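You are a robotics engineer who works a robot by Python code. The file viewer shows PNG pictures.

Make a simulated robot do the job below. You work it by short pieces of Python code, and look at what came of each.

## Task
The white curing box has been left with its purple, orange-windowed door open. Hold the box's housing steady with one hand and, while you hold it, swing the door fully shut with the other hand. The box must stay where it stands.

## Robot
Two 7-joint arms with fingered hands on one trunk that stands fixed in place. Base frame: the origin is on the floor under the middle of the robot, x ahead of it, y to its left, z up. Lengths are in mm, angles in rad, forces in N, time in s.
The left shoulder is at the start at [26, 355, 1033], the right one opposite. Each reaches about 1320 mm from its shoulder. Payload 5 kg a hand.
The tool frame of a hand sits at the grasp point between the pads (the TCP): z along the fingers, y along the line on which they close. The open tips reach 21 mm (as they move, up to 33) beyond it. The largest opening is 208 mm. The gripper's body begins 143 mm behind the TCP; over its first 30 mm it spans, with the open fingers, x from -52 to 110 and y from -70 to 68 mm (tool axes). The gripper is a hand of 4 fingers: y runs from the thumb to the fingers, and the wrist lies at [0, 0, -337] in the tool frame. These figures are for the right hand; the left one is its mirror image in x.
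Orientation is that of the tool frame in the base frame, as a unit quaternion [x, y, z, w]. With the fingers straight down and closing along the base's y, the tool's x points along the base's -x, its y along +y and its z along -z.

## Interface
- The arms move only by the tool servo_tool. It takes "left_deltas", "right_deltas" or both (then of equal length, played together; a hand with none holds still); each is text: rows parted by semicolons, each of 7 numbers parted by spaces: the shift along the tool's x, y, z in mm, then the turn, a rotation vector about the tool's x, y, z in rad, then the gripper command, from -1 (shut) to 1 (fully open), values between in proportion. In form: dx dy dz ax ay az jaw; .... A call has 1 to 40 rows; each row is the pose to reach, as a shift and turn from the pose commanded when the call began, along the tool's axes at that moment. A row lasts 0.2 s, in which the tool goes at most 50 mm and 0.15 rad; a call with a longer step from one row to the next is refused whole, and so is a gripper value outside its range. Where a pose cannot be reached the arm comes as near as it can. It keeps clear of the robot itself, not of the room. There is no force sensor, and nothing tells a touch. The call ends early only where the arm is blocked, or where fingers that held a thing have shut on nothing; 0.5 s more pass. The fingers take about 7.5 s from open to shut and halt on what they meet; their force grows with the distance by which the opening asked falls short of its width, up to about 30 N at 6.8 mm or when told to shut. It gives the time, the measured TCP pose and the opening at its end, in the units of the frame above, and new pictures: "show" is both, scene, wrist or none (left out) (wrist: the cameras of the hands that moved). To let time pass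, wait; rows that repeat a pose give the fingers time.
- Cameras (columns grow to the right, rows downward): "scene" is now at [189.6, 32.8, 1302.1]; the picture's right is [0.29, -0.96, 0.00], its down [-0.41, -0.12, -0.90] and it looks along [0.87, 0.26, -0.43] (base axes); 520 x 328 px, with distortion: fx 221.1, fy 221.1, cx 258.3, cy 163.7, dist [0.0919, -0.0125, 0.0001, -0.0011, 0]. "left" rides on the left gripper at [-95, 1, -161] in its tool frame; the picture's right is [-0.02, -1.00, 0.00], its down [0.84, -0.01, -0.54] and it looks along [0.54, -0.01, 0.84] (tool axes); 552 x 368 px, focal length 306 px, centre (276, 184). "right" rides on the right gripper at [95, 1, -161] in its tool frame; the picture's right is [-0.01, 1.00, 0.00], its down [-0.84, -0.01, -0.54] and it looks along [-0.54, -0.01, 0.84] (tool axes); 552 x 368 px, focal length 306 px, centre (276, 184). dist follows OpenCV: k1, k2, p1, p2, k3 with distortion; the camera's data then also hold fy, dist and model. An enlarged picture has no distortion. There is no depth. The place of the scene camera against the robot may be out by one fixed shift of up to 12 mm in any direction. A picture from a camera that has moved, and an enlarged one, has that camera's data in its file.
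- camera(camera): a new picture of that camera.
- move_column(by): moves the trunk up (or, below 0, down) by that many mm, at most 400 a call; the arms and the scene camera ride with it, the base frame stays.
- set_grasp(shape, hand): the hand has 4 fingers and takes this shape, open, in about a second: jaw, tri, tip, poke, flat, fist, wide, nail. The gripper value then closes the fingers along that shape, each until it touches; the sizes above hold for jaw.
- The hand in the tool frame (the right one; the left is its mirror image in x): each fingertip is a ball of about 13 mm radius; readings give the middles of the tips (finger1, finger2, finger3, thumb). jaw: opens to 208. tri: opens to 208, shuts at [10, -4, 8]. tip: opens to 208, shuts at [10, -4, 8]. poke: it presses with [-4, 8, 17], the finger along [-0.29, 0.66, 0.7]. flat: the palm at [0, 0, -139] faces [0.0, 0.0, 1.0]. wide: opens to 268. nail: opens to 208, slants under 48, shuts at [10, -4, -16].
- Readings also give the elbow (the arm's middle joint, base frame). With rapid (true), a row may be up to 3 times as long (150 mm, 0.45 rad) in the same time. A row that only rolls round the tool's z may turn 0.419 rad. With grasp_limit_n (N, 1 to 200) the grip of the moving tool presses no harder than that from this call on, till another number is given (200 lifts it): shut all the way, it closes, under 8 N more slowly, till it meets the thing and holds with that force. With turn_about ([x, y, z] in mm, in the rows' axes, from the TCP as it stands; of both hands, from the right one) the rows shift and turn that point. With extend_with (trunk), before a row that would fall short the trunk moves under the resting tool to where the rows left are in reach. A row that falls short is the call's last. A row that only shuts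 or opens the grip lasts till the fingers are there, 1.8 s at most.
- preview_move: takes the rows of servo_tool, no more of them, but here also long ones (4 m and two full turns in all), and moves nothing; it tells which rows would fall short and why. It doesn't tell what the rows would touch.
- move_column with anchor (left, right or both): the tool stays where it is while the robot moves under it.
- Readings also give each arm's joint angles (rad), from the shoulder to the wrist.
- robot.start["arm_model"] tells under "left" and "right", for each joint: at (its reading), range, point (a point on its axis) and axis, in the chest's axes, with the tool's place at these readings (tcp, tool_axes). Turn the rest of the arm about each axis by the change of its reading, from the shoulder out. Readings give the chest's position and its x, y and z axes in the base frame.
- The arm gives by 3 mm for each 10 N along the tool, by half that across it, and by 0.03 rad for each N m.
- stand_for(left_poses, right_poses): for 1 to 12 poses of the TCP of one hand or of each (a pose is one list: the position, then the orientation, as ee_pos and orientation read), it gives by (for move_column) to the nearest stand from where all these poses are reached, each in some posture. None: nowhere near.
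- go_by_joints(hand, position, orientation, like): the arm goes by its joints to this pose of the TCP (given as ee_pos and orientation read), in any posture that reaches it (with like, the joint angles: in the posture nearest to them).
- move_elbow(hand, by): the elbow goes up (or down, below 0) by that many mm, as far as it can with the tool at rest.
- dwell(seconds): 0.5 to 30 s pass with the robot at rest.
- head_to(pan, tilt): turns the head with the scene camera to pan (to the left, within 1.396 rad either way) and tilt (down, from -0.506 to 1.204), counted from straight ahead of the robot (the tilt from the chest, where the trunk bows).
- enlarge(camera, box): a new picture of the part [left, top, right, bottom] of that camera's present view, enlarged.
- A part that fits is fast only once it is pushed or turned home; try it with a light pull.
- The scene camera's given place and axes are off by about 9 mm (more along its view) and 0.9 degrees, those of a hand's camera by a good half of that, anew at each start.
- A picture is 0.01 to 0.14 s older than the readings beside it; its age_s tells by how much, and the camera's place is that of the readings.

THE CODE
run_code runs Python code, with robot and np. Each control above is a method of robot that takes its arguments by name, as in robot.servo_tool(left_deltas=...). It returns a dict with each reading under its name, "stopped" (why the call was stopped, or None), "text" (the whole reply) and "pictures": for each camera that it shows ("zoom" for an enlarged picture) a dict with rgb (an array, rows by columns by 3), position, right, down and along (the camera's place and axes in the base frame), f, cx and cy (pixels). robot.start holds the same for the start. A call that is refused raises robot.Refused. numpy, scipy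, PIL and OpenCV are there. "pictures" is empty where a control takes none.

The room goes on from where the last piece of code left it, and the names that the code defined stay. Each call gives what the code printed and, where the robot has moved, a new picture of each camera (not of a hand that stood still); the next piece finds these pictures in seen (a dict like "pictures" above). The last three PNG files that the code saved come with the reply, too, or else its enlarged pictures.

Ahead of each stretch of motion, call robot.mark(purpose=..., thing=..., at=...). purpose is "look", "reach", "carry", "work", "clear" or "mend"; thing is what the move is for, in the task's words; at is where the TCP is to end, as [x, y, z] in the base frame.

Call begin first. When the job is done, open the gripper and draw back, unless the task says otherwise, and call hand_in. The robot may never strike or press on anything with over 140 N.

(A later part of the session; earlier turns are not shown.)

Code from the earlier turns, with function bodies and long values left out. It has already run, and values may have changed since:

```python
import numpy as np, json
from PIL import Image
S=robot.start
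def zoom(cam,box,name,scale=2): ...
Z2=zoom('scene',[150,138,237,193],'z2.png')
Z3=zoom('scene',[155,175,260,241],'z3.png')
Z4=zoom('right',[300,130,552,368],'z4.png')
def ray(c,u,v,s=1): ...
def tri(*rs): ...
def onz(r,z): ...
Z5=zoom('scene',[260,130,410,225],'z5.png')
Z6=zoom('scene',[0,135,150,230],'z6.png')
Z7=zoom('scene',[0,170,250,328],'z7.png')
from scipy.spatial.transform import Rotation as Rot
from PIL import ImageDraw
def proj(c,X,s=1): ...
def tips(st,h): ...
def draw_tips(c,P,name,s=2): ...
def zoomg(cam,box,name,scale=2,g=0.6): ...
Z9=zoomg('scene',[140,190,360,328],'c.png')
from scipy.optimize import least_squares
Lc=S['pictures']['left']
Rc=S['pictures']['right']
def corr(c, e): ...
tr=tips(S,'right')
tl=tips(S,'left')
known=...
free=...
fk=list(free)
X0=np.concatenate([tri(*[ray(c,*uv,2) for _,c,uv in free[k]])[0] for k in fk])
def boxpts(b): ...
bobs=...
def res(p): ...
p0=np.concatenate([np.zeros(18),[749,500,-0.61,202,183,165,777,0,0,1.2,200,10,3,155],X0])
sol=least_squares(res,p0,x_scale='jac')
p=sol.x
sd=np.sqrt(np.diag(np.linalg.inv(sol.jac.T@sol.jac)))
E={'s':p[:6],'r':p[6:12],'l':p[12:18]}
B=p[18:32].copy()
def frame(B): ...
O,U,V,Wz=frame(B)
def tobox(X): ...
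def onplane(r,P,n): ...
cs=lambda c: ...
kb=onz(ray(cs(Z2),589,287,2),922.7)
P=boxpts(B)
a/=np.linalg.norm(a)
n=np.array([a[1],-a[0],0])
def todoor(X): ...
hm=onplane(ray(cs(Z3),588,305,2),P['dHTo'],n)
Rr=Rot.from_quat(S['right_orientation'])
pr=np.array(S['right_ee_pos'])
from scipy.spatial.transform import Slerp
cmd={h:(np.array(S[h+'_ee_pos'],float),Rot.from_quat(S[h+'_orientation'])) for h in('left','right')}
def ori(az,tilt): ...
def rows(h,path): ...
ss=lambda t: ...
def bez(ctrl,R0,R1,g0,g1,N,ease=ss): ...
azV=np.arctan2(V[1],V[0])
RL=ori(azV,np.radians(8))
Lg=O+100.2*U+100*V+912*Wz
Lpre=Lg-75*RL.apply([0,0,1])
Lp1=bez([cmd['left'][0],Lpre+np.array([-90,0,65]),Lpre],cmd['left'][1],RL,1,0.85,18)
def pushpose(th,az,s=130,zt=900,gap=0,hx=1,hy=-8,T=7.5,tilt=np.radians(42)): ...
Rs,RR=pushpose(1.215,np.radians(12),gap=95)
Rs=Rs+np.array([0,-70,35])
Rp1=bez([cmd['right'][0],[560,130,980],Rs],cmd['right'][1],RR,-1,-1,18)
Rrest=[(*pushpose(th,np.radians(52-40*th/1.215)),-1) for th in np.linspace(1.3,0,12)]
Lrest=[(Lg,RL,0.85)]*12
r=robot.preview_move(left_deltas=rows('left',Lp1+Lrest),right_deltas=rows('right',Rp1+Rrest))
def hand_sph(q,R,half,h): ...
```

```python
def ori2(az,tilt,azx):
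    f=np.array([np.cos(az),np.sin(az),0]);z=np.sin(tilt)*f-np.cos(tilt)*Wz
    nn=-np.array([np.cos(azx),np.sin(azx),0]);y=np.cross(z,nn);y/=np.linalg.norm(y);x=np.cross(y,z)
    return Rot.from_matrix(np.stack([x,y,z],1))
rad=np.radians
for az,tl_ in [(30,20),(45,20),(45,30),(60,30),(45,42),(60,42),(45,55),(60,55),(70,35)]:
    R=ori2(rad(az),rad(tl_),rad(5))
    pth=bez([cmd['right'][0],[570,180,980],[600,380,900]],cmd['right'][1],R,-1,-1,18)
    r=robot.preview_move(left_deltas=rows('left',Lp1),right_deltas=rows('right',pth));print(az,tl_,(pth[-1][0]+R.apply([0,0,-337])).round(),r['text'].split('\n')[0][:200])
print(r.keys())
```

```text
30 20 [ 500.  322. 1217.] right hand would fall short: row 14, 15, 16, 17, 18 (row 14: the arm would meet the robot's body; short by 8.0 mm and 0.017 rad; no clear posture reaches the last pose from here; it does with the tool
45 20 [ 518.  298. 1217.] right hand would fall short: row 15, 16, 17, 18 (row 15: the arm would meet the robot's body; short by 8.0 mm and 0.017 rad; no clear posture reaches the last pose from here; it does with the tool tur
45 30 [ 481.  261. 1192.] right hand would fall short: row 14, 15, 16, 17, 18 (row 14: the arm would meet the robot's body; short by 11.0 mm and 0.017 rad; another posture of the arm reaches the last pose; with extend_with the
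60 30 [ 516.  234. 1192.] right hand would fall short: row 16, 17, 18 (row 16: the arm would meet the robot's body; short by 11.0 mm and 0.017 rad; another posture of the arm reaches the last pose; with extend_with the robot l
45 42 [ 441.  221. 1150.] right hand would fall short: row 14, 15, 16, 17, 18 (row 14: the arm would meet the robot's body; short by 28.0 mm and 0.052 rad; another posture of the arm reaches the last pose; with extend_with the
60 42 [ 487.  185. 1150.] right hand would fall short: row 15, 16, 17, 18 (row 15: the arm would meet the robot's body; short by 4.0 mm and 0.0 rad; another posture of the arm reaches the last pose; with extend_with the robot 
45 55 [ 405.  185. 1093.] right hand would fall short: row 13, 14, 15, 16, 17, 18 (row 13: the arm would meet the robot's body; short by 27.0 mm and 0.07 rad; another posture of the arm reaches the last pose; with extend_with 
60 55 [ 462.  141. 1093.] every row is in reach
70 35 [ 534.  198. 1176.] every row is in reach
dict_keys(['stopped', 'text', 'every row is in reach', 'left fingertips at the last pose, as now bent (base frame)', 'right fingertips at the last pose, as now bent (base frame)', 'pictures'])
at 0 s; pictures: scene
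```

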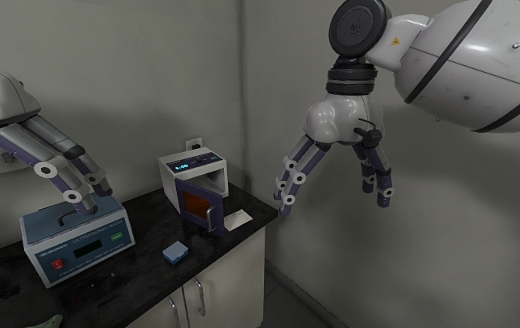

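```python
def pushpose(th,s=122,zt=902,gap=0,hx=1,hy=-8,T=7.5):
    a=np.cos(th)*U-np.sin(th)*V;n=-np.sin(th)*U-np.cos(th)*V;k=th/1.215
    R=ori2(azV+k*rad(6),rad(38),azV-th);tp=R.apply([[-29,13,8],[-29,-13,8]]);mid=tp.mean(0)
    return O+hx*U+hy*V+s*a+(T+13+gap)*n+zt*Wz-mid,R
Rs,RR=pushpose(1.215,gap=80,s=175,zt=945)
Rp1=bez([cmd['right'][0],[565,140,985],Rs],cmd['right'][1],RR,-1,-1,18)
Rq,_=pushpose(1.215,gap=25)
Rp2=bez([Rs,pushpose(1.215,gap=65)[0],Rq],RR,RR,-1,-1,6)
Rrest=Rp2+[(*pushpose(th),-1) for th in np.linspace(1.215,0,12)]
Lrest=[(Lg,RL,0.85)]*len(Rrest)
print(Rs,Rq,Rq+RR.apply([0,0,-337]))
r=robot.preview_move(left_deltas=rows('left',Lp1+Lrest),right_deltas=rows('right',Rp1+Rrest));print(r['text'])
dp=np.array([P['dHTo']+a*s-Wz*zz for s in range(0,200,10) for zz in range(0,100,10)]+[P['dHTo']+a*169+n*k-Wz*zz for k in(10,20,36) for zz in range(35,100,10)])
for i,(l,r_) in enumerate(zip(Lp1+Lrest,Rp1+Rrest)):
    A,ra=hand_sph(l[0],l[1],134 if i<18 else 100,'left');C,rc=hand_sph(r_[0],r_[1],104-i*2.5 if i<18 else 0,'right')
    d=(np.linalg.norm(A[:,None]-C[None],axis=2)-ra[:,None]-rc[None]).min()
    print(i,round(d),round((np.linalg.norm(dp[:,None]-C[None],axis=2)-rc[None]).min()),end=' | ')
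```

```text
[563.521 346.013 947.767] [629.979 383.661 904.767] [ 530.045  201.836 1170.327]
right hand would fall short: row 17, 18, 19, 20, 21, 22, 23, 24, 25, 26, 27, 28, 29, 30, 31, 32, 33, 34, 35, 36 (row 17: the arm would meet the robot's body; short by 5.0 mm and 0.017 rad; another posture of the arm reaches the last pose; with extend_with the robot looks for a place from which the rows are in reach)
left fingertips at the last pose, as now bent (base frame): [[798.0, 609.0, 908.0], [765.0, 562.0, 900.0], [958.0, 429.0, 900.0], [990.0, 476.0, 908.0]]
right fingertips at the last pose, as now bent (base frame): [[701.0, 427.0, 866.0], [727.0, 465.0, 902.0], [918.0, 333.0, 902.0], [893.0, 294.0, 867.0]]
0 302 166 | 1 286 162 | 2 261 155 | 3 228 145 | 4 196 133 | 5 170 121 | 6 158 109 | 7 163 99 | 8 181 91 | 9 207 87 | 10 224 87 | 11 221 90 | 12 217 93 | 13 201 94 | 14 188 84 | 15 179 71 | 16 174 64 | 17 174 61 | 18 221 49 | 19 205 38 | 20 186 31 | 21 171 16 | 22 164 7 | 23 161 5 | 24 149 -8 | 25 145 -13 | 26 141 -9 | 27 136 -12 | 28 132 -16 | 29 127 -15 | 30 122 -11 | 31 118 -8 | 32 114 5 | 33 110 7 | 34 103 7 | 35 90 14 |
at 0 s; pictures: scene
```

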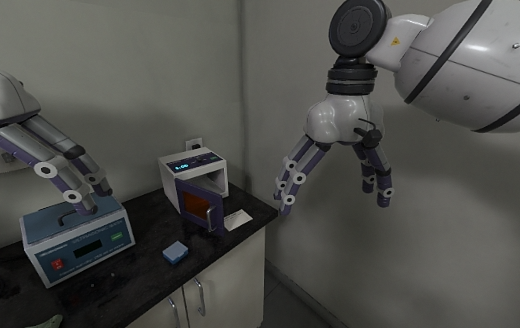

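```python
def pushpose(th,s=122,zt=902,gap=0,hx=1,hy=-8,T=7.5,tilt=None,daz=None):
    tilt=TILT if tilt is None else tilt; daz=DAZ if daz is None else daz
    a=np.cos(th)*U-np.sin(th)*V;n=-np.sin(th)*U-np.cos(th)*V;k=th/1.215
    R=ori2(azV+k*rad(daz),rad(tilt),azV-th);tp=R.apply([[-29,13,8],[-29,-13,8]]);mid=tp.mean(0)
    return O+hx*U+hy*V+s*a+(T+13+gap)*n+zt*Wz-mid,R
for TILT,DAZ,s_ in [(38,6,122),(42,6,122),(46,6,122),(50,6,122),(40,14,122),(44,14,122),(36,6,175),(30,6,175),(36,0,175),(40,0,175)]:
    Rs,RR=pushpose(1.215,gap=65,s=200,zt=945)
    Rp1=bez([cmd['right'][0],[565,140,985],Rs],cmd['right'][1],RR,-1,-1,18)
    Rq,_=pushpose(1.215,gap=20,s=s_)
    Rp2=bez([Rs,pushpose(1.215,gap=55,s=s_)[0],Rq],RR,RR,-1,-1,6)
    Rrest=Rp2+[(*pushpose(th,s=s_),-1) for th in np.linspace(1.215,0,12)]
    Lrest=[(Lg,RL,0.85)]*len(Rrest)
    r=robot.preview_move(left_deltas=rows('left',Lp1+Lrest),right_deltas=rows('right',Rp1+Rrest));print(TILT,DAZ,s_,(Rq+RR.apply([0,0,-337])).round(),r['text'].split('\n')[0][:260])
```

```text
38 6 122 [ 535.  201. 1170.] right hand would fall short: row 20, 21, 22, 23, 24, 25, 26, 27, 28, 29, 30, 31, 32, 33, 34, 35 (row 20: the arm would meet the robot's body; short by 27.0 mm and 0.0 rad; another posture of the arm reaches the last pose; with extend_with the robot looks for a
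42 6 122 [ 526.  185. 1155.] right hand would fall short: row 20, 21, 22, 23, 24, 25, 26, 27, 28, 29, 30, 31, 32, 33, 34, 35, 36 (row 20: the arm would meet the robot's body; short by 26.0 mm and 0.0 rad; another posture of the arm reaches the last pose; with extend_with the robot looks f
46 6 122 [ 518.  170. 1138.] right hand would fall short: row 20, 21, 22, 23, 24, 25, 26, 27, 28, 29, 30, 31, 32, 33, 34, 35, 36 (row 20: the arm would meet the robot's body; short by 22.0 mm and 0.0 rad; another posture of the arm reaches the last pose; with extend_with the robot looks f
50 6 122 [ 510.  157. 1120.] every row is in reach
40 14 122 [ 558.  178. 1165.] right hand would fall short: row 21, 22, 23, 24, 25 (row 21: the arm would meet the robot's body; short by 8.0 mm and 0.0 rad; another posture of the arm reaches the last pose; with extend_with the robot looks for a place from which the rows are in reach)
44 14 122 [ 552.  162. 1149.] right hand would fall short: row 22, 23, 24 (row 22: the arm would meet the robot's body; short by 20.0 mm and 0.0 rad; another posture of the arm reaches the last pose; with extend_with the robot looks for a place from which the rows are in reach)
36 6 175 [ 526.  157. 1178.] right hand would fall short: row 20, 21, 22, 23, 24, 25 (row 20: the arm would meet the robot's body; short by 6.0 mm and 0.0 rad; another posture of the arm reaches the last pose; with extend_with the robot looks for a place from which the rows are in reach)
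30 6 175 [ 541.  183. 1198.] right hand would fall short: row 19, 20, 21, 22, 23, 24, 25, 36 (row 19: the arm would meet the robot's body; short by 4.0 mm and 0.0 rad; another posture of the arm reaches the last pose; with extend_with the robot looks for a place from which the rows are in
36 0 175 [ 509.  169. 1176.] right hand would fall short: row 17, 18, 19, 20, 21, 22, 23, 24, 25, 26, 27 (row 17: the arm would meet the robot's body; short by 8.0 mm and 0.017 rad; another posture of the arm reaches the last pose; with extend_with the robot looks for a place from which t
40 0 175 [ 498.  154. 1161.] right hand would fall short: row 17, 18, 19, 20, 21, 22, 23, 24, 25, 26, 27, 28 (row 17: the arm would meet the robot's body; short by 8.0 mm and 0.017 rad; another posture of the arm reaches the last pose; with extend_with the robot looks for a place from whi
at 0 s; pictures: scene
```

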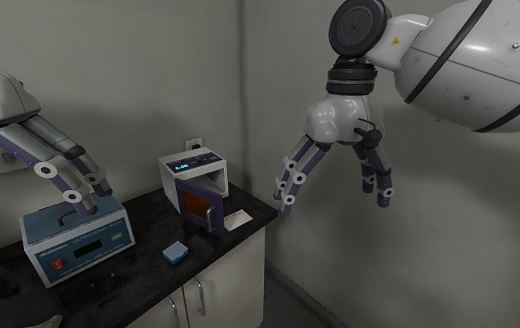

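```python
import re
def firstfail(r):
    m=re.search(r'would fall short: row (\d+)',r['text']);return int(m.group(1)) if m else None
for nm,R in [('roll-14',ori2(rad(61),rad(40),rad(-14))),('roll+25',ori2(rad(61),rad(40),rad(25)))]:
  for wx in (480,540,600):
    for wz in (1100,1160,1220):
        off=R.apply([0,0,337]);w0=np.array([wx,90,wz])
        pth=bez([cmd['right'][0],w0+off],cmd['right'][1],R,-1,-1,18)+[(w0+off+[0,10*i,0],R,-1) for i in range(1,19)]
        r=robot.preview_move(left_deltas=rows('left',Lp1+[Lp1[-1]]*18),right_deltas=rows('right',pth));f=firstfail(r)
        print(nm,wx,wz,'fails at wrist y',None if f is None else 90+10*(f-18),re.findall(r'\((row.*?rad)',r['text'])[:1])
```

```text
roll-14 480 1100 fails at wrist y 80 ["row 17: the arm would meet the robot's body; short by 5.0 mm and 0.017 rad"]
roll-14 480 1160 fails at wrist y 130 ["row 22: the arm would meet the robot's body; short by 10.0 mm and 0.0 rad"]
roll-14 480 1220 fails at wrist y 160 ["row 25: the arm would meet the robot's body; short by 9.0 mm and 0.0 rad"]
roll-14 540 1100 fails at wrist y 100 ["row 19: the arm would meet the robot's body; short by 9.0 mm and 0.0 rad"]
roll-14 540 1160 fails at wrist y 140 ["row 23: the arm would meet the robot's body; short by 10.0 mm and 0.0 rad"]
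roll-14 540 1220 fails at wrist y 170 ["row 26: the arm would meet the robot's body; short by 9.0 mm and 0.0 rad"]
roll-14 600 1100 fails at wrist y 120 ["row 21: the arm would meet the robot's body; short by 10.0 mm and 0.0 rad"]
roll-14 600 1160 fails at wrist y 150 ["row 24: the arm would meet the robot's body; short by 8.0 mm and 0.0 rad"]
roll-14 600 1220 fails at wrist y 170 ["row 26: the arm would meet the robot's body; short by 8.0 mm and 0.0 rad"]
roll+25 480 1100 fails at wrist y None []
roll+25 480 1160 fails at wrist y None []
roll+25 480 1220 fails at wrist y None []
roll+25 540 1100 fails at wrist y None []
roll+25 540 1160 fails at wrist y None []
roll+25 540 1220 fails at wrist y None []
roll+25 600 1100 fails at wrist y None []
roll+25 600 1160 fails at wrist y None []
roll+25 600 1220 fails at wrist y None []
at 0 s; pictures: scene
```

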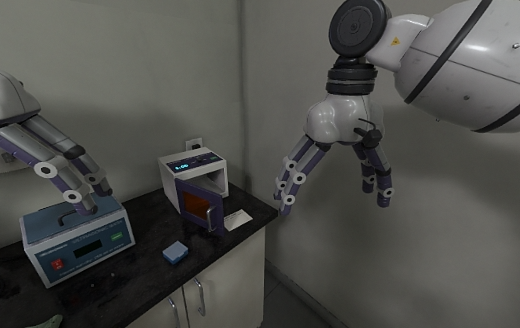

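```python
DM=dict(hx=1,hy=-8,T=7.5,top=918,th0=1.215)
def shut_pts():
    o=[];lab=[]
    for x in(29,-29):
        for sy in(1,-1):
            J=np.array([(13,8),(39.3,-15.4),(61.5,-64.4),(48,-144)])
            for j in range(3):
                for t in np.linspace(0,1,6)[:-1]:
                    y,z=J[j]*(1-t)+J[j+1]*t;o.append((x,sy*y,z,13));lab.append((x,sy,'l',j,round(t,1)))
            for j in(1,2):
                for ph in np.linspace(0,2*np.pi,16,endpoint=False):
                    for dx in(-14,14):o.append((x+dx,sy*J[j][0]+15*np.cos(ph),J[j][1]+15*np.sin(ph),0));lab.append((x,sy,'disc',j))
    return np.array(o),lab
SP,SL=shut_pts()
def pushpose(th,s=122,zt=900,gap=0):
    a=np.cos(th)*U-np.sin(th)*V;n=-np.sin(th)*U-np.cos(th)*V;k=max(th,0)/DM['th0']
    R=ori2(azV-k*rad(DAZ),rad(TILT),azV-rad(DROLL)*(1-(1-k)**1.6 if k<1 else 1));tp=R.apply([[-29,13,8],[-29,-13,8]]);mid=tp.mean(0)
    ex=mid@n-((R.apply(SP[:,:3])@n)-SP[:,3]).min()
    return O+DM['hx']*U+DM['hy']*V+s*a+(DM['T']+ex+gap)*n+zt*Wz-mid,R
def doorclear(q,R,th):
    a=np.cos(th)*U-np.sin(th)*V;n=-np.sin(th)*U-np.cos(th)*V
    X=R.apply(SP[:,:3])+q-(O+DM['hx']*U+DM['hy']*V+DM['T']*n);D=np.stack([X@a,X@n,X[:,2]],1)
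    d=np.linalg.norm(D-np.clip(D,[0,-50,760],[197,0,DM['top']]),axis=1)-SP[:,3]
    H=np.array([(171,k,DM['top']-42) for k in range(0,31,3)]+[(171,31,DM['top']-42-k) for k in range(0,80,3)])
    dh=(np.linalg.norm(D[:,None]-H[None],axis=2).min(1)-6-SP[:,3])
    return round(d.min(),1),SL[d.argmin()],D[d.argmin()].round(),round(dh.min(),1),SL[dh.argmin()]
for TILT,DAZ,DROLL in [(40,10,45),(40,10,40),(40,10,35),(40,15,35),(40,15,30),(40,20,30)]:
    Rs,RR=pushpose(1.215,gap=75,s=165,zt=945)
    Rp1=bez([cmd['right'][0],[565,140,985],Rs],cmd['right'][1],RR,-1,-1,18)
    Rq,_=pushpose(1.215,gap=22)
    Rp2=bez([Rs,pushpose(1.215,gap=55)[0],Rq],RR,RR,-1,-1,6)
    Rrest=Rp2+[(*pushpose(th),-1) for th in np.linspace(1.215,0,12)]
    Lrest=[(Lg,RL,0.85)]*len(Rrest)
    r=robot.preview_move(left_deltas=rows('left',Lp1+Lrest),right_deltas=rows('right',Rp1+Rrest));print(TILT,DAZ,DROLL,(Rq+RR.apply([0,0,-337])).round(),r['text'].split('\n')[0][:260])
    for th in(1.215,0.8,0.4,0):print('   ',doorclear(*pushpose(th),th))
```

```text
40 10 45 [ 467.  226. 1151.] right hand would fall short: row 15, 16, 17, 18, 19, 20, 21, 22, 23, 24, 25, 26, 27, 28, 29, 30, 31, 32, 33 (row 15: the arm would meet the robot's body; short by 16.0 mm and 0.035 rad; another posture of the arm reaches the last pose; with extend_with the rob
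    (np.float64(0.0), (-29, -1, 'disc', 1), array([168.,  -0., 895.]), np.float64(-0.4), (-29, -1, 'disc', 1))
    (np.float64(0.0), (-29, -1, 'l', 0, np.float64(0.0)), array([134.,  13., 895.]), np.float64(1.2), (-29, -1, 'disc', 1))
    (np.float64(-0.0), (-29, -1, 'l', 0, np.float64(0.0)), array([135.,  13., 897.]), np.float64(6.9), (-29, -1, 'disc', 1))
    (np.float64(-0.0), (-29, 1, 'l', 0, np.float64(0.0)), array([109.,  13., 900.]), np.float64(16.4), (29, -1, 'disc', 1))
40 10 40 [ 465.  224. 1149.] right hand would fall short: row 15, 16, 17, 18, 19, 20, 21, 22, 23, 24, 25, 26, 27, 28, 29, 30, 31 (row 15: the arm would meet the robot's body; short by 11.0 mm and 0.017 rad; another posture of the arm reaches the last pose; with extend_with the robot looks
    (np.float64(0.0), (-29, -1, 'disc', 1), array([166.,  -0., 898.]), np.float64(1.5), (-29, -1, 'disc', 1))
    (np.float64(0.0), (-29, -1, 'disc', 1), array([167.,   0., 899.]), np.float64(3.0), (-29, -1, 'disc', 1))
    (np.float64(-0.0), (-29, -1, 'l', 0, np.float64(0.0)), array([135.,  13., 897.]), np.float64(7.6), (-29, -1, 'disc', 1))
    (np.float64(-0.0), (-29, 1, 'l', 0, np.float64(0.0)), array([109.,  13., 900.]), np.float64(16.4), (29, -1, 'disc', 1))
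40 10 35 [ 462.  222. 1148.] right hand would fall short: row 15, 16, 17, 18, 19, 20, 21, 22, 23, 24, 25, 26, 27, 28, 29, 30 (row 15: the arm would meet the robot's body; short by 4.0 mm and 0.0 rad; another posture of the arm reaches the last pose; with extend_with the robot looks for a 
    (np.float64(0.0), (-29, -1, 'disc', 1), array([169.,  -0., 903.]), np.float64(3.5), (-29, -1, 'disc', 1))
    (np.float64(0.0), (-29, -1, 'disc', 1), array([166.,  -0., 902.]), np.float64(4.3), (-29, -1, 'disc', 1))
    (np.float64(0.0), (-29, -1, 'l', 0, np.float64(0.0)), array([135.,  13., 898.]), np.float64(8.6), (-29, -1, 'disc', 1))
    (np.float64(-0.0), (-29, 1, 'l', 0, np.float64(0.0)), array([109.,  13., 900.]), np.float64(16.4), (29, -1, 'disc', 1))
40 15 35 [ 450.  236. 1147.] every row is in reach
    (np.float64(0.0), (-29, -1, 'disc', 1), array([164.,  -0., 904.]), np.float64(5.6), (-29, -1, 'disc', 1))
    (np.float64(0.0), (-29, -1, 'disc', 1), array([166.,   0., 904.]), np.float64(5.7), (-29, -1, 'disc', 1))
    (np.float64(-0.0), (-29, -1, 'l', 0, np.float64(0.0)), array([135.,  13., 898.]), np.float64(9.5), (-29, -1, 'disc', 1))
    (np.float64(-0.0), (-29, 1, 'l', 0, np.float64(0.0)), array([109.,  13., 900.]), np.float64(16.4), (29, -1, 'disc', 1))
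40 15 30 [ 448.  234. 1147.] every row is in reach
    (np.float64(0.0), (-29, -1, 'disc', 1), array([166.,  -0., 911.]), np.float64(7.3), (29, -1, 'disc', 1))
    (np.float64(0.0), (-29, -1, 'disc', 1), array([170.,  -0., 908.]), np.float64(7.6), (-29, -1, 'disc', 1))
    (np.float64(-0.0), (-29, -1, 'l', 0, np.float64(0.0)), array([135.,  13., 898.]), np.float64(10.7), (-29, -1, 'disc', 1))
    (np.float64(-0.0), (-29, 1, 'l', 0, np.float64(0.0)), array([109.,  13., 900.]), np.float64(16.4), (29, -1, 'disc', 1))
40 20 30 [ 438.  248. 1146.] every row is in reach
    (np.float64(0.0), (-29, -1, 'disc', 1), array([165.,  -0., 915.]), np.float64(6.3), (29, -1, 'disc', 1))
    (np.float64(0.0), (-29, -1, 'disc', 1), array([164.,   0., 909.]), np.float64(7.7), (29, -1, 'disc', 1))
    (np.float64(-0.0), (-29, -1, 'l', 0, np.float64(0.0)), array([135.,  13., 899.]), np.float64(11.1), (29, -1, 'disc', 1))
    (np.float64(-0.0), (-29, 1, 'l', 0, np.float64(0.0)), array([109.,  13., 900.]), np.float64(16.4), (29, -1, 'disc', 1))
at 0 s; pictures: scene
```

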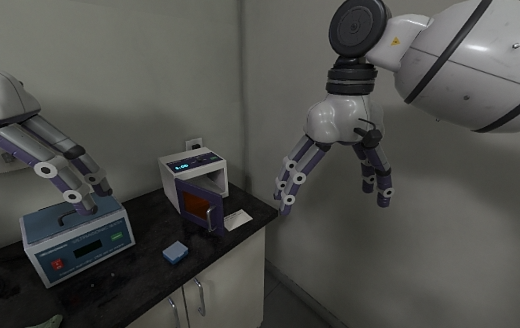

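```python
TILT,DAZ,DROLL=40,15,30
Rs,RR=pushpose(1.215,gap=75,s=175,zt=945)
Rp1=bez([cmd['right'][0],[560,140,985],Rs],cmd['right'][1],RR,-1,-1,18)
mins=[]
for i,(l,r_) in enumerate(zip(Lp1,Rp1)):
    A,ra=hand_sph(l[0],l[1],134,'left');C,rc=hand_sph(r_[0],r_[1],104-i*2.2,'right')
    mins.append(((np.linalg.norm(A[:,None]-C[None],axis=2)-ra[:,None]-rc[None]).min(),(np.linalg.norm(dp[:,None]-C[None],axis=2)-rc[None]).min()))
mins=np.array(mins);print(mins.min(0),Rs)
def go(L=None,R=None,**kw):
    a={}
    if L:a['left_deltas']=rows('left',L)
    if R:a['right_deltas']=rows('right',R)
    r=robot.servo_tool(**a,**kw)
    if L:cmd['left']=(L[-1][0],L[-1][1])
    if R:cmd['right']=(R[-1][0],R[-1][1])
    print(r['text'])
    for h in cmd:print(h,'err',np.array(r[h+'_ee_pos'])-cmd[h][0],(cmd[h][1].inv()*Rot.from_quat(r[h+'_orientation'])).as_rotvec())
    return r
pv=robot.preview_move(left_deltas=rows('left',Lp1),right_deltas=rows('right',Rp1));print(pv['text'][:200])
if pv['text'].startswith('every') and mins.min()>25:
    robot.mark(purpose='reach',thing="the curing box's housing",at=[float(x) for x in Lg.round()])
    r=robot.set_grasp(shape='wide',hand='left');print(r['left_fingertips'],r['left_opening'],r['left_ee_pos'])
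    r1=go(Lp1,Rp1)
```

```text
[170.686  50.495] [549.253 335.586 933.533]
every row is in reach
left fingertips at the last pose, as now bent (base frame): [[792.0, 601.0, 982.0], [759.0, 553.0, 974.0], [952.0, 420.0, 974.0], [984.0, 468.0, 982.0]]
right fingertips at the l
[[-29.1, 147.5, -11.8], [28.7, 148.6, -11.2], [28.7, -147.2, -10.6], [-28.8, -146.8, -14.3]] 265.2 [403.6, 541.0, 1043.2]
t: 5.4
left_ee_pos: [871.0, 509.3, 985.0]
left_orientation: [-0.464, 0.883, 0.033, 0.061]
left_opening: 248.3
left_shape: wide
left_fingertips: [[-28.7, 136.7, -5.4], [29.7, 136.7, -5.6], [29.0, -137.1, -5.7], [-28.3, -137.4, -5.2]]
left_joint angles: [-0.916, 2.562, 0.953, 1.096, -1.143, 1.585, -0.244]
left_elbow: [394.7, 608.5, 1278.1]
right_ee_pos: [549.3, 334.9, 935.7]
right_orientation: [-0.172, 0.924, 0.169, 0.298]
right_opening: 86.4
right_shape: jaw
right_fingertips: [[29.1, 54.1, 8.7], [-28.8, 53.6, 7.9], [-29.2, -53.0, 8.1], [28.8, -58.2, 7.9]]
right_joint angles: [1.541, -0.194, -1.211, 1.778, -2.208, 1.67, 3.007]
right_elbow: [517.9, -223.1, 1021.9]
left joints allow a turn about the tool's z of: [2.793, -3.142]
right joints allow a turn about the tool's z of: [0.0, -6.283]
trunk travel left (down, up): [-412.0, 209.0]
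chest position: [5.5, -0.5, 1034.5]
chest axes: [[0.9998, 0.0, -0.0221], [0.0, 1.0, 0.0001], [0.0221, -0.0001, 0.9998]]
head pan, tilt: [0.29, 0.442]
left err [-0.004  0.693 -1.27 ] [-0.002  0.001 -0.004]
right err [ 0.047 -0.686  2.167] [ 0.001 -0.001 -0.003]
at 6 s; pictures: scene, right, left
```

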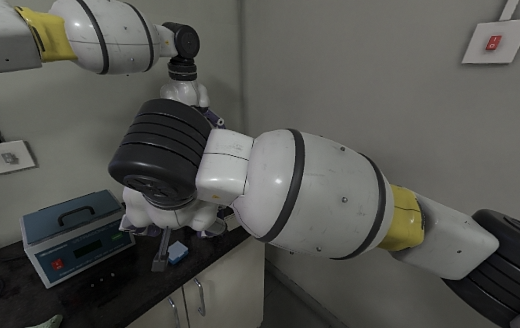

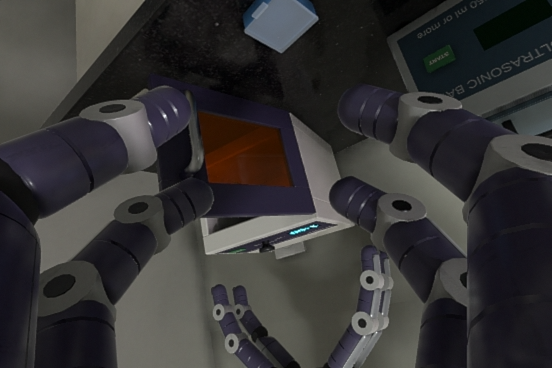

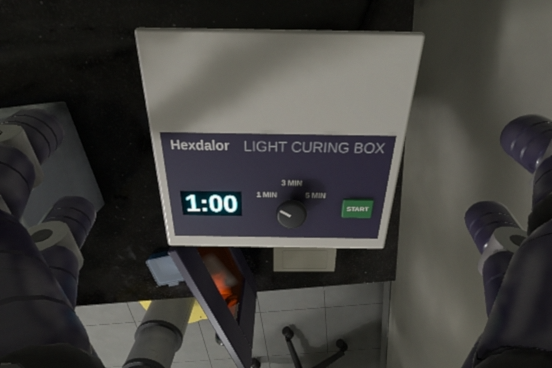

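```python
L1=seen['left'];R1=seen['right']
for c in(L1,R1):print({a_:b for a_,b in c.items() if a_!='rgb'})
def overlay(c,k,name,pts,s=2,g=0.65):
    im=Image.fromarray(c['rgb']); im=im.resize((im.width*s,im.height*s),Image.LANCZOS).point(lambda x:int(255*(x/255)**g)); d=ImageDraw.Draw(im)
    for nm,X in pts.items():
        uv,z=proj(corr(c,E[k]),X,s)
        if z>0:d.ellipse([uv[0]-2,uv[1]-2,uv[0]+2,uv[1]+2],fill='red');print(nm,uv.round(),end='; ')
    print();im.save(name)
overlay(L1,'l','a.png',boxpts(B))
Z10=robot.enlarge(camera='right',box=[130,50,430,280])['pictures']['zoom']
overlay(Z10,'r','b.png',boxpts(B))
overlay(R1,'r','c.png',dict(enumerate(tips(r1,'left'))))
```

```text
{'position': array([ 910.8,  568.8, 1158.9]), 'right': array([ 0.831, -0.556,  0.001]), 'down': array([-0.506, -0.755,  0.417]), 'along': array([-0.232, -0.347, -0.909]), 'f': 305.6, 'cx': 276.0, 'cy': 184.0, 'age_s': 0.126}
{'position': array([397.5, 248.2, 999.5]), 'right': array([-0.408,  0.886,  0.219]), 'down': array([ 0.384, -0.051,  0.922]), 'along': array([ 0.828,  0.461, -0.32 ]), 'f': 305.6, 'cx': 276.0, 'cy': 184.0, 'age_s': 0.123}
FLB [416. 341.]; FRB [698. 344.]; BLB [392.  62.]; FLT [343. 473.]; FRT [774. 479.]; BLT [277.  44.]; BRT [858.  52.]; dHTi [351. 504.]; dHTo [337. 509.]; dFTi [499. 751.]; dFTo [488. 754.]; dFBi [515. 569.]; dFBo [506. 572.]; dHBo [407. 374.]; 
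FLB [581. 198.]; FRB [271. 356.]; BLB [711. 305.]; FLT [670. 532.]; FRT [313. 649.]; BLT [788. 559.]; BRT [499. 645.]; dHTi [650. 529.]; dHTo [663. 523.]; dFTi [171. 543.]; dFTo [181. 534.]; dFBi [126.  90.]; dFBo [134.  76.]; dHBo [577. 197.]; 
0 [759. 521.]; 1 [738. 513.]; 2 [438. 587.]; 3 [478. 587.];
at 8 s; pictures: a.png, b.png, c.png
```

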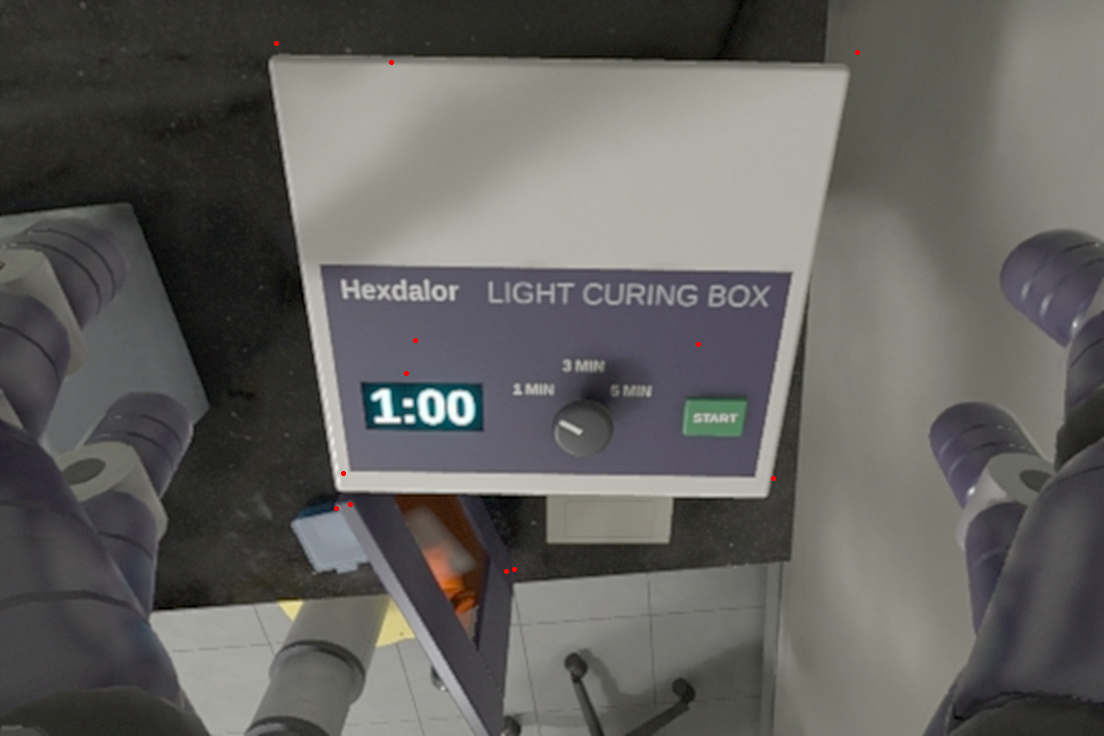

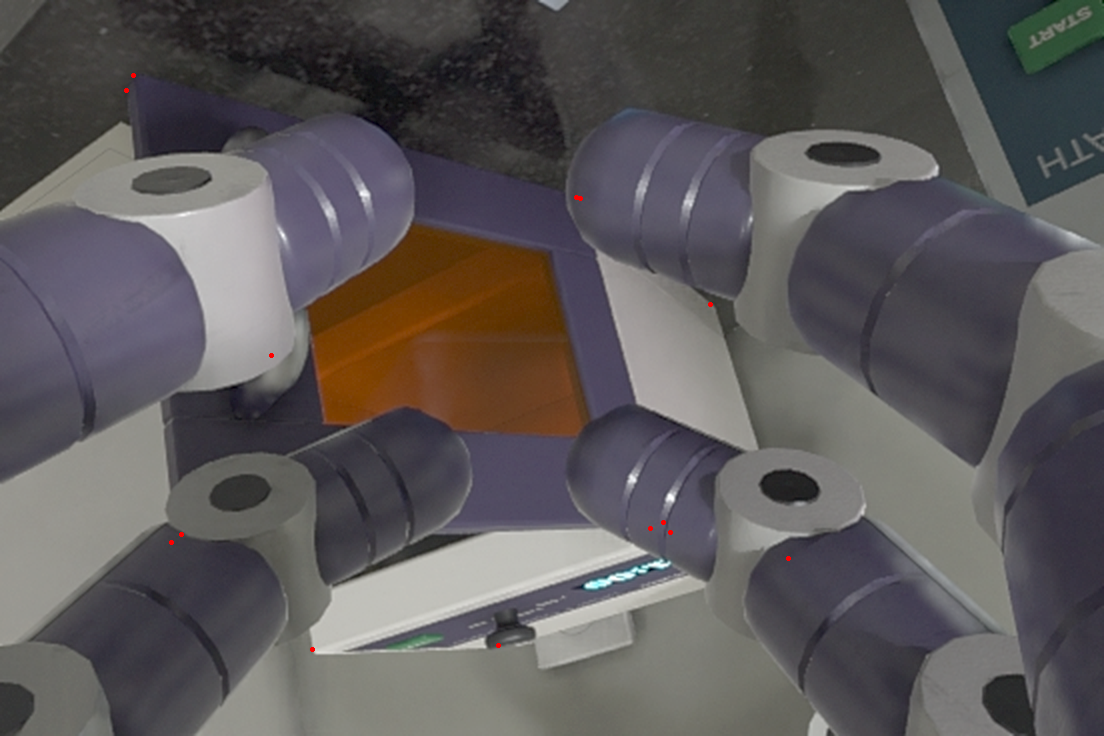

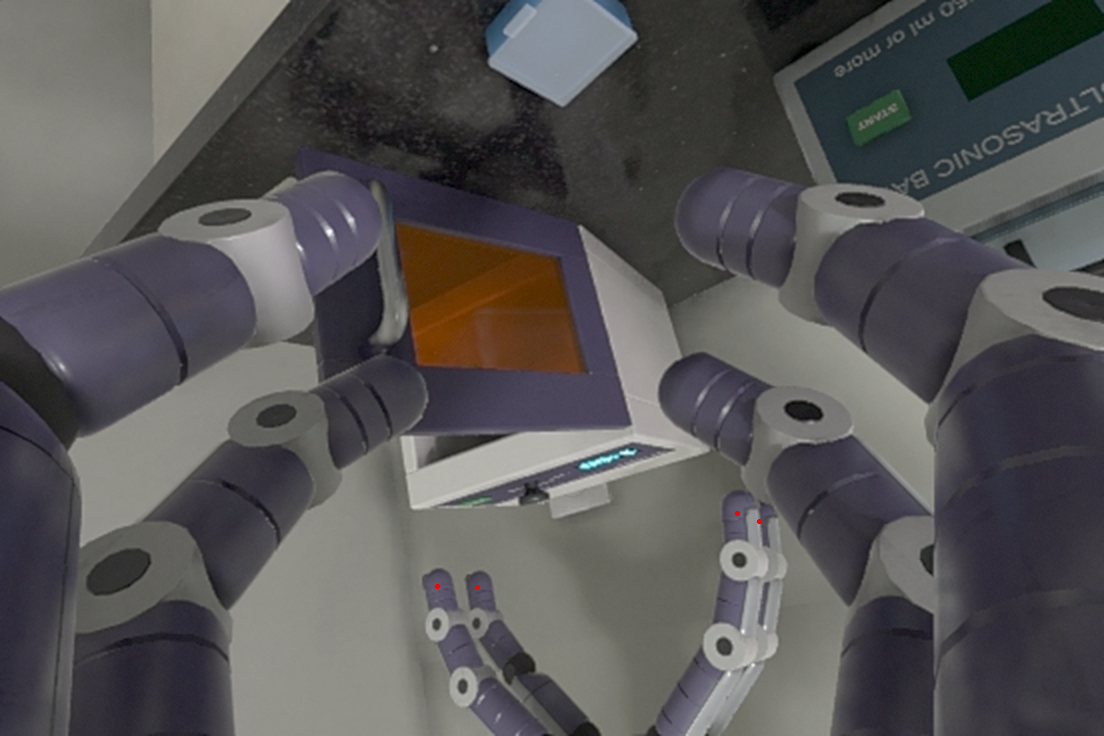

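```python
t1=tips(r1,'left')
known+= [('r',R1,t1[0],(761,517),3),('r',R1,t1[1],(739,507),3),('r',R1,t1[2],(438,583),3),('r',R1,t1[3],(478,584),3),
('l',L1,t1[0],(82,266),7),('l',L1,t1[1],(152,429),7),('l',L1,t1[2],(970,439),7),('l',L1,t1[3],(1052,275),7)]
free['c2'].append(('l',L1,(670,543)));free['cc'].append(('l',L1,(791,561)))
free['c3']=[('s',Z3,(730,557)),('l',L1,(547,543))]
free['b2']=[('s',Z9,(176,250)),('r',R1,(563,106))];free['b3']=[('s',Z9,(106,296)),('r',R1,(637,36)),('l',L1,(291,522))]
for nm,a_,b_ in [('p1',(190,303),(321,265)),('p2',(724,165),(793,273)),('p3',(860,257),(755,476)),('p4',(298,419),(350,471))]:free[nm]=[('s',Z2,a_),('l',L1,b_)]
bobs+=[('l',L1,'BLT',(269,55)),('l',L1,'BRT',(852,63)),('l',L1,'FRT',(769,498)),('l',L1,'FLT',(336,493)),
('r',R1,'FRT',(412,509)),('r',R1,'BLT',(711,453)),('r',R1,'FLT',(634,442)),('r',R1,'BLB',(663,294)),('r',R1,'dHTo',(630,426)),('r',R1,'dFBo',(303,150)),('r',Z10,'dFBo',(135,76)),('r',R1,'dHBo',(579,228))]
fk=list(free)
X0=np.concatenate([tri(*[ray(corr(c,E[k]),*uv,2) for k,c,uv in free[kk]])[0] for kk in fk])
def res2(p):
    r=list(res(p));Pb=boxpts(p[18:32]);X=p[32:].reshape(-1,3)
    for n_ in('p1','p2','p3','p4'):r.append((X[fk.index(n_),2]-Pb['FLT'][2])/0.7)
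    r.append((X[fk.index('c3'),2]-p[24])/0.7)
    for c,e,A_,B_,uvs in[(L1,p[12:18],'dHTo','dFTo',[(337,505),(479,735)]),(L1,p[12:18],'dHTi','dFTi',[(349,502),(490,735)]),(R1,p[6:12],'dHTo','dFTo',[(410,430)])]:
        a_=proj(corr(c,e),Pb[A_],2)[0];b_=proj(corr(c,e),Pb[B_],2)[0];t=(b_-a_)/np.linalg.norm(b_-a_)
        for uv in uvs:d=np.array(uv)-a_;r.append((d[0]*t[1]-d[1]*t[0])/2)
    return np.array(r)
sol=least_squares(res2,np.concatenate([p[:32],X0]),x_scale='jac');p=sol.x
sd=np.sqrt(np.diag(np.linalg.inv(sol.jac.T@sol.jac)))
print(2*sol.cost,len(sol.fun)-len(p),abs(sol.fun).max());print(p[:18].reshape(3,6));print(p[18:32]);print(sd[18:32])
E={'s':p[:6],'r':p[6:12],'l':p[12:18]};B=p[18:32].copy();O,U,V,Wz=frame(B)
for k,v in boxpts(B).items(): print(k,v.round(1),tobox(v))
overlay(L1,'l','a.png',boxpts(B))
Z11=robot.enlarge(camera='left',box=[130,220,280,368])['pictures']['zoom'];overlay(Z11,'l','b.png',boxpts(B))
```

```text
126.14176998662154 125 2.2329581235841203
[[ 1.698 10.91   6.92  -0.009 -0.004 -0.011]
 [ 6.062  2.456  8.932 -0.009 -0.    -0.009]
 [-2.897 -2.786 -3.33  -0.006 -0.004  0.003]]
[733.08  488.446  -0.607 199.066 178.43  164.666 764.033   2.721 -11.026   1.218 193.891   7.286   8.035 159.592]
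[0.697 0.649 0.003 0.497 0.686 0.571 0.893 0.547 0.983 0.004 0.74  0.457 0.787 0.719]
FLB [733.1 488.4 764. ] [  0.   0. 764.]
FRB [896.6 374.9 764. ] [199.1  -0.  764. ]
BLB [834.9 635.  764. ] [  0.  178.4 764. ]
FLT [733.1 488.4 928.7] [  0.    0.  928.7]
FRT [896.6 374.9 928.7] [199.1  -0.  928.7]
BLT [834.9 635.  928.7] [  0.  178.4 928.7]
BRT [998.4 521.4 928.7] [199.1 178.4 928.7]
dHTi [729.  477.8 923.6] [  2.7 -11.  923.6]
dHTo [722.  479.7 923.6] [ -4.1 -13.5 923.6]
dFTi [680.2 290.2 923.6] [  69.7 -193.   923.6]
dFTo [673.2 292.  923.6] [  62.8 -195.5  923.6]
dFBi [680.2 290.2 772.1] [  69.7 -193.   772.1]
dFBo [673.2 292.  772.1] [  62.8 -195.5  772.1]
dHBo [722.  479.7 772.1] [ -4.1 -13.5 772.1]
FLB [413. 349.]; FRB [694. 353.]; BLB [387.  67.]; FLT [338. 490.]; FRT [768. 494.]; BLT [267.  56.]; BRT [854.  64.]; dHTi [350. 502.]; dHTo [337. 506.]; dFTi [500. 749.]; dFTo [489. 751.]; dFBi [514. 568.]; dFBo [506. 571.]; dHBo [406. 371.]; 
FLB [ 557. -226.]; FRB [1258. -218.]; BLB [ 493. -927.]; FLT [372. 123.]; FRT [1442.  135.]; BLT [ 194. -955.]; BRT [1654. -935.]; dHTi [403. 154.]; dHTo [369. 165.]; dFTi [774. 768.]; dFTo [747. 774.]; dFBi [810. 319.]; dFBo [790. 324.]; dHBo [ 541. -171.];
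at 8 s; pictures: a.png, b.png
```

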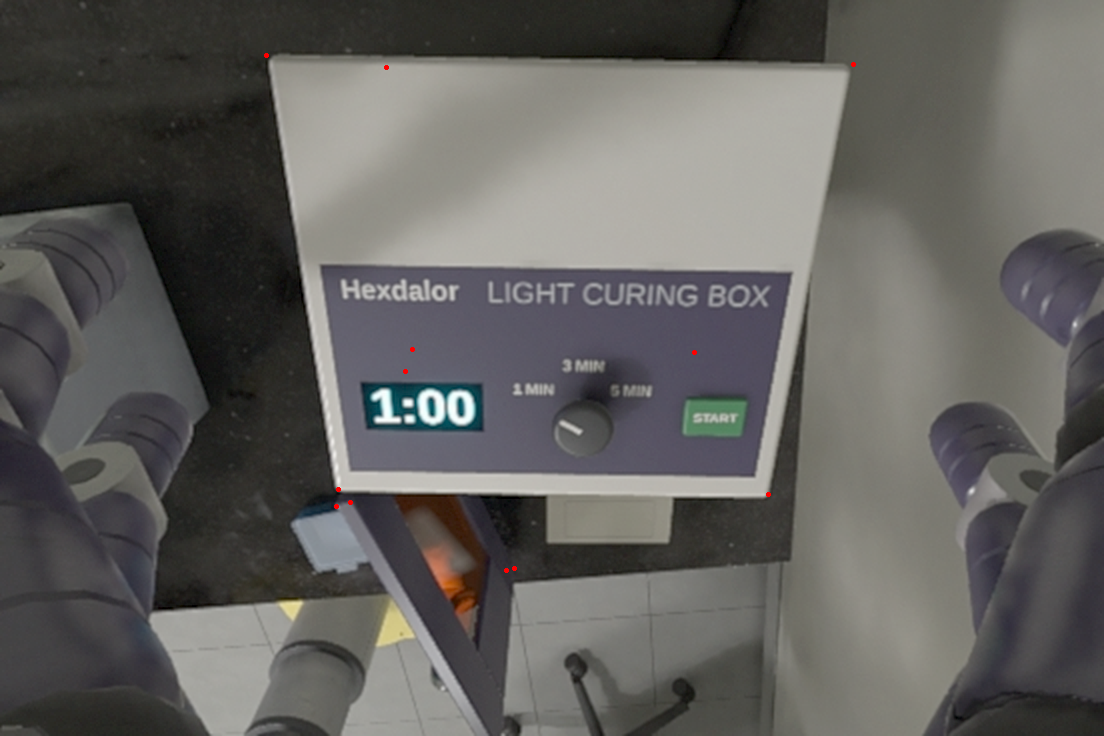

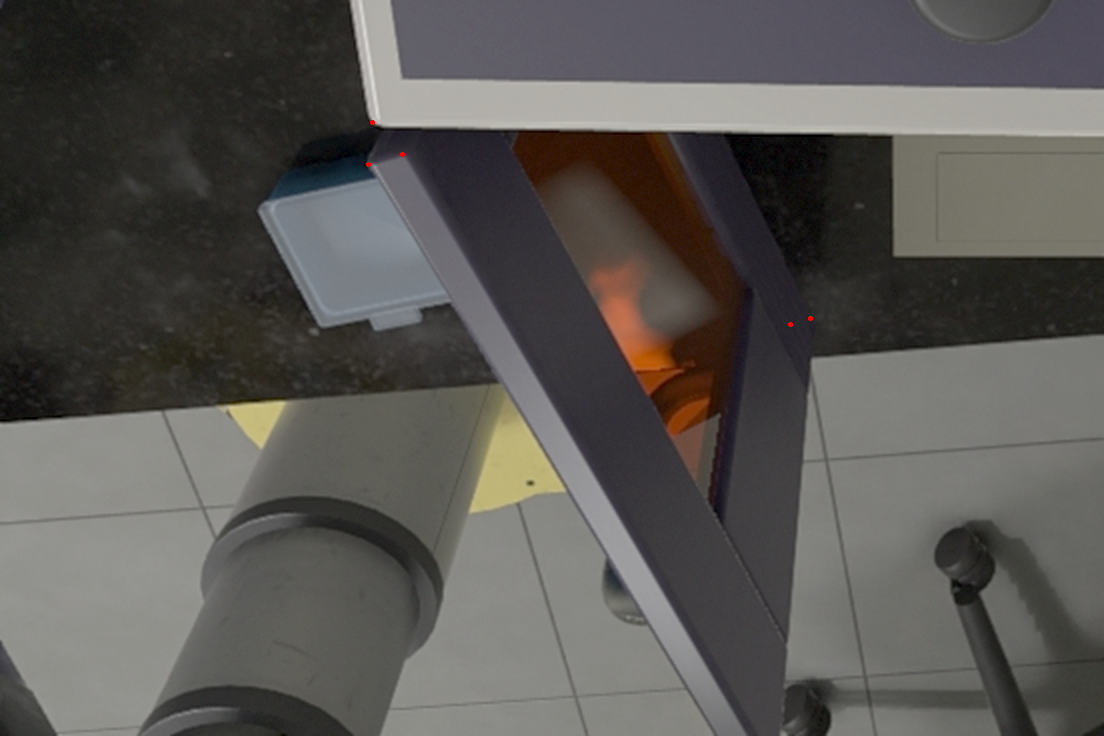

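```python
azV=np.arctan2(V[1],V[0]);RL=ori(azV,rad(8))
Lg=O+99.5*U+104*V+917*Wz
Lp2=bez([cmd['left'][0],Lg],cmd['left'][1],RL,0.85,0.68,6)+[(Lg,RL,-1)]*2
pv=robot.preview_move(left_deltas=rows('left',Lp2));print(pv['text'][:300],Lg)
if pv['text'].startswith('every'):
    robot.mark(purpose='reach',thing="the curing box's housing",at=[float(x) for x in Lg.round()])
    r2=go(L=Lp2)
    print([tobox(x) for x in tips(r2,'left')])
```

```text
every row is in reach
left fingertips at the last pose, as now bent (base frame): [[778.0, 619.0, 926.0], [745.0, 572.0, 918.0], [970.0, 416.0, 918.0], [1003.0, 463.0, 926.0]] [874.128 517.109 917.   ]
t: 11.6
left_ee_pos: [873.8, 518.3, 917.3]
left_orientation: [-0.464, 0.883, 0.034, 0.064]
left_opening: 195.2
left_shape: wide
left_fingertips: [[-28.8, 109.5, 8.8], [29.1, 109.9, 8.5], [29.4, -110.2, 8.0], [-28.2, -111.0, 9.0]]
left_joint angles: [-0.962, 2.525, 0.929, 1.171, -1.176, 1.492, -0.209]
left_elbow: [401.0, 622.8, 1251.1]
right_ee_pos: [549.4, 335.0, 935.5]
right_orientation: [-0.173, 0.924, 0.17, 0.297]
right_opening: 0.0
right_shape: jaw
right_fingertips: [[29.1, 10.7, 7.5], [-28.8, 11.9, 7.6], [-28.8, -11.4, 8.2], [29.3, -12.9, 8.2]]
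right_joint angles: [1.541, -0.194, -1.21, 1.778, -2.208, 1.67, 3.007]
right_elbow: [517.9, -223.1, 1021.9]
left joints allow a turn about the tool's z of: [2.793, -3.142]
trunk travel left (down, up): [-412.0, 209.0]
chest position: [5.6, -0.4, 1034.1]
chest axes: [[0.9998, -0.0001, -0.0223], [0.0001, 1.0, 0.0], [0.0223, 0.0, 0.9998]]
head pan, tilt: [0.29, 0.442]
left err [-0.328  1.191  0.3  ] [-0.001 -0.005 -0.004]
right err [ 0.147 -0.586  1.967] [-0.002  0.001 -0.004]
[array([-11.1, 134.1, 912.8]), array([-11.2,  76.8, 904.8]), array([208.9,  77.3, 905.1]), array([209.4, 134.4, 912.4])]
at 12 s; pictures: scene, right, left
```

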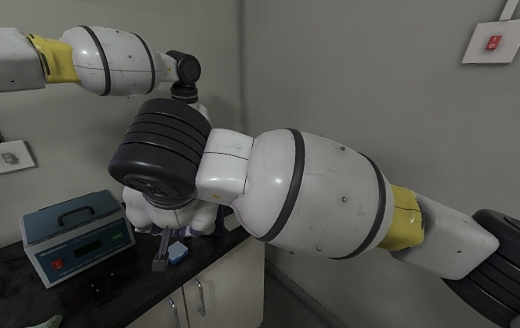

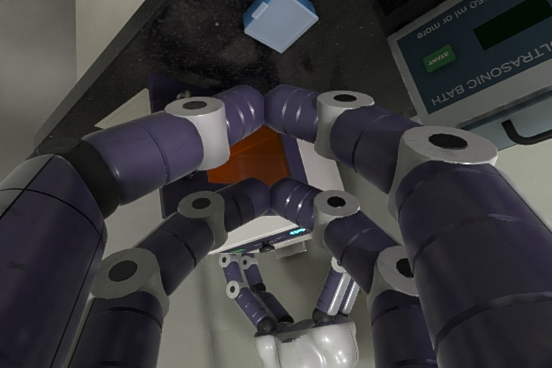

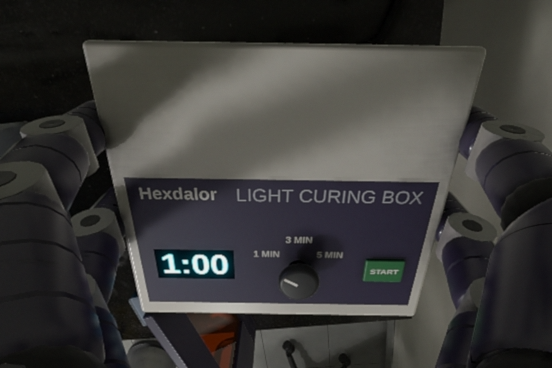

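```python
L2=seen['left'];R2=seen['right']
overlay(L2,'l','a.png',{k:v for k,v in boxpts(B).items() if 'T' in k})
Rr=Rot.from_quat(r2['right_orientation']);pr=np.array(r2['right_ee_pos'])
for uv,x in [((195,104),43),((344,97),43),((449,141),43),((201,202),-15),((335,201),-15),((123,271),-15),((411,268),-15)]:
    X=onplane(ray(corr(R2,E['r']),*uv,1),pr+Rr.apply([x,0,0]),Rr.apply([1,0,0]));print(Rr.inv().apply(X-pr).round(1))
DM.update(hx=2.7,hy=-8,T=7.5,top=923.6,th0=1.218)
kw=dict(s=118,zt=906)
qc,Rc_=pushpose(1.218,**kw)
dense=[(cmd['right'][0],cmd['right'][1],-1)]+bez([cmd['right'][0],pushpose(1.218,gap=55,s=112,zt=903)[0],qc],cmd['right'][1],Rc_,-1,-1,60,ease=lambda t:t)+[(*pushpose(th,**kw),-1) for th in np.linspace(1.218,0,121)[1:]]
sl=np.concatenate([[0],np.cumsum([np.linalg.norm(dense[i+1][0]-dense[i][0]) for i in range(len(dense)-1)])])
N=26;SLp=Slerp(sl,Rot.concatenate([d[1] for d in dense]));Q=np.array([d[0] for d in dense])
Rp3=[]
for i in range(1,N+1):
    t=i/N;x=min(sl[-1]*ss(t**0.85),sl[-1]);Rp3.append((np.array([np.interp(x,sl,Q[:,j]) for j in range(3)]),SLp(x),-1))
print(sl[60],sl[-1])
for q,R,_ in Rp3[:11]:print(q.round(),doorclear(q,R,1.218))
print(Rp3[-1][0])
pv=robot.preview_move(right_deltas=rows('right',Rp3));print(pv['text'])
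A,ra=hand_sph(*cmd['left'],100,'left');C,rc=hand_sph(*Rp3[-1][:2],0,'right');print((np.linalg.norm(A[:,None]-C[None],axis=2)-ra[:,None]-rc[None]).min())
```

```text
FLT [286. 626.]; FRT [833. 631.]; BLT [161.  83.]; BRT [983.  94.]; dHTi [304. 636.]; dHTo [287. 641.]; dFTi [494. 900.]; dFTo [481. 903.]; 
[ 43.  -32.2 -14.5]
[43.  38.5 -5.3]
[ 43.   66.  -55.6]
[-15.  -38.1 -12.5]
[-15.   38.8 -11.9]
[-15.  -61.5 -62.9]
[-15.   64.2 -61.3]
108.42385277595251 285.60144276823075
[551. 338. 932.] (np.float64(77.5), (-29, -1, 'disc', 1), array([206.,  72., 951.]), np.float64(71.8), (-29, -1, 'l', 0, np.float64(0.0)))
[554. 343. 928.] (np.float64(74.0), (-29, -1, 'disc', 1), array([201.,  70., 947.]), np.float64(67.7), (-29, -1, 'l', 0, np.float64(0.0)))
[559. 349. 923.] (np.float64(69.5), (-29, -1, 'disc', 1), array([193.,  67., 942.]), np.float64(62.3), (-29, -1, 'l', 0, np.float64(0.0)))
[565. 356. 916.] (np.float64(63.8), (-29, -1, 'disc', 1), array([185.,  63., 936.]), np.float64(55.5), (-29, -1, 'l', 0, np.float64(0.4)))
[573. 363. 910.] (np.float64(56.6), (-29, -1, 'disc', 1), array([176.,  56., 929.]), np.float64(47.0), (-29, -1, 'l', 0, np.float64(0.6)))
[584. 369. 904.] (np.float64(47.3), (-29, -1, 'disc', 1), array([173.,  47., 926.]), np.float64(37.1), (-29, -1, 'l', 0, np.float64(0.8)))
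[597. 372. 898.] (np.float64(35.4), (-29, -1, 'disc', 1), array([166.,  35., 921.]), np.float64(24.5), (-29, -1, 'disc', 1))
[612. 373. 895.] (np.float64(21.1), (-29, -1, 'disc', 1), array([162.,  21., 917.]), np.float64(12.7), (-29, -1, 'disc', 1))
[627. 369. 894.] (np.float64(5.5), (-29, -1, 'disc', 1), array([161.,   5., 917.]), np.float64(9.4), (-29, -1, 'disc', 1))
[642. 363. 895.] (np.float64(-3.0), (-29, -1, 'l', 1, np.float64(0.0)), array([162.,  10., 915.]), np.float64(-1.8), (29, -1, 'disc', 1))
[656. 356. 895.] (np.float64(-13.0), (-29, -1, 'l', 0, np.float64(0.4)), array([145.,  -1., 908.]), np.float64(-11.8), (29, -1, 'l', 0, np.float64(0.6)))
[800.354 373.717 893.488]
every row is in reach
right fingertips at the last pose, as now bent (base frame): [[782.0, 365.0, 870.0], [807.0, 402.0, 907.0], [825.0, 390.0, 907.0], [801.0, 352.0, 870.0]]
93.94738607902707
at 12 s; pictures: scene, a.png
```

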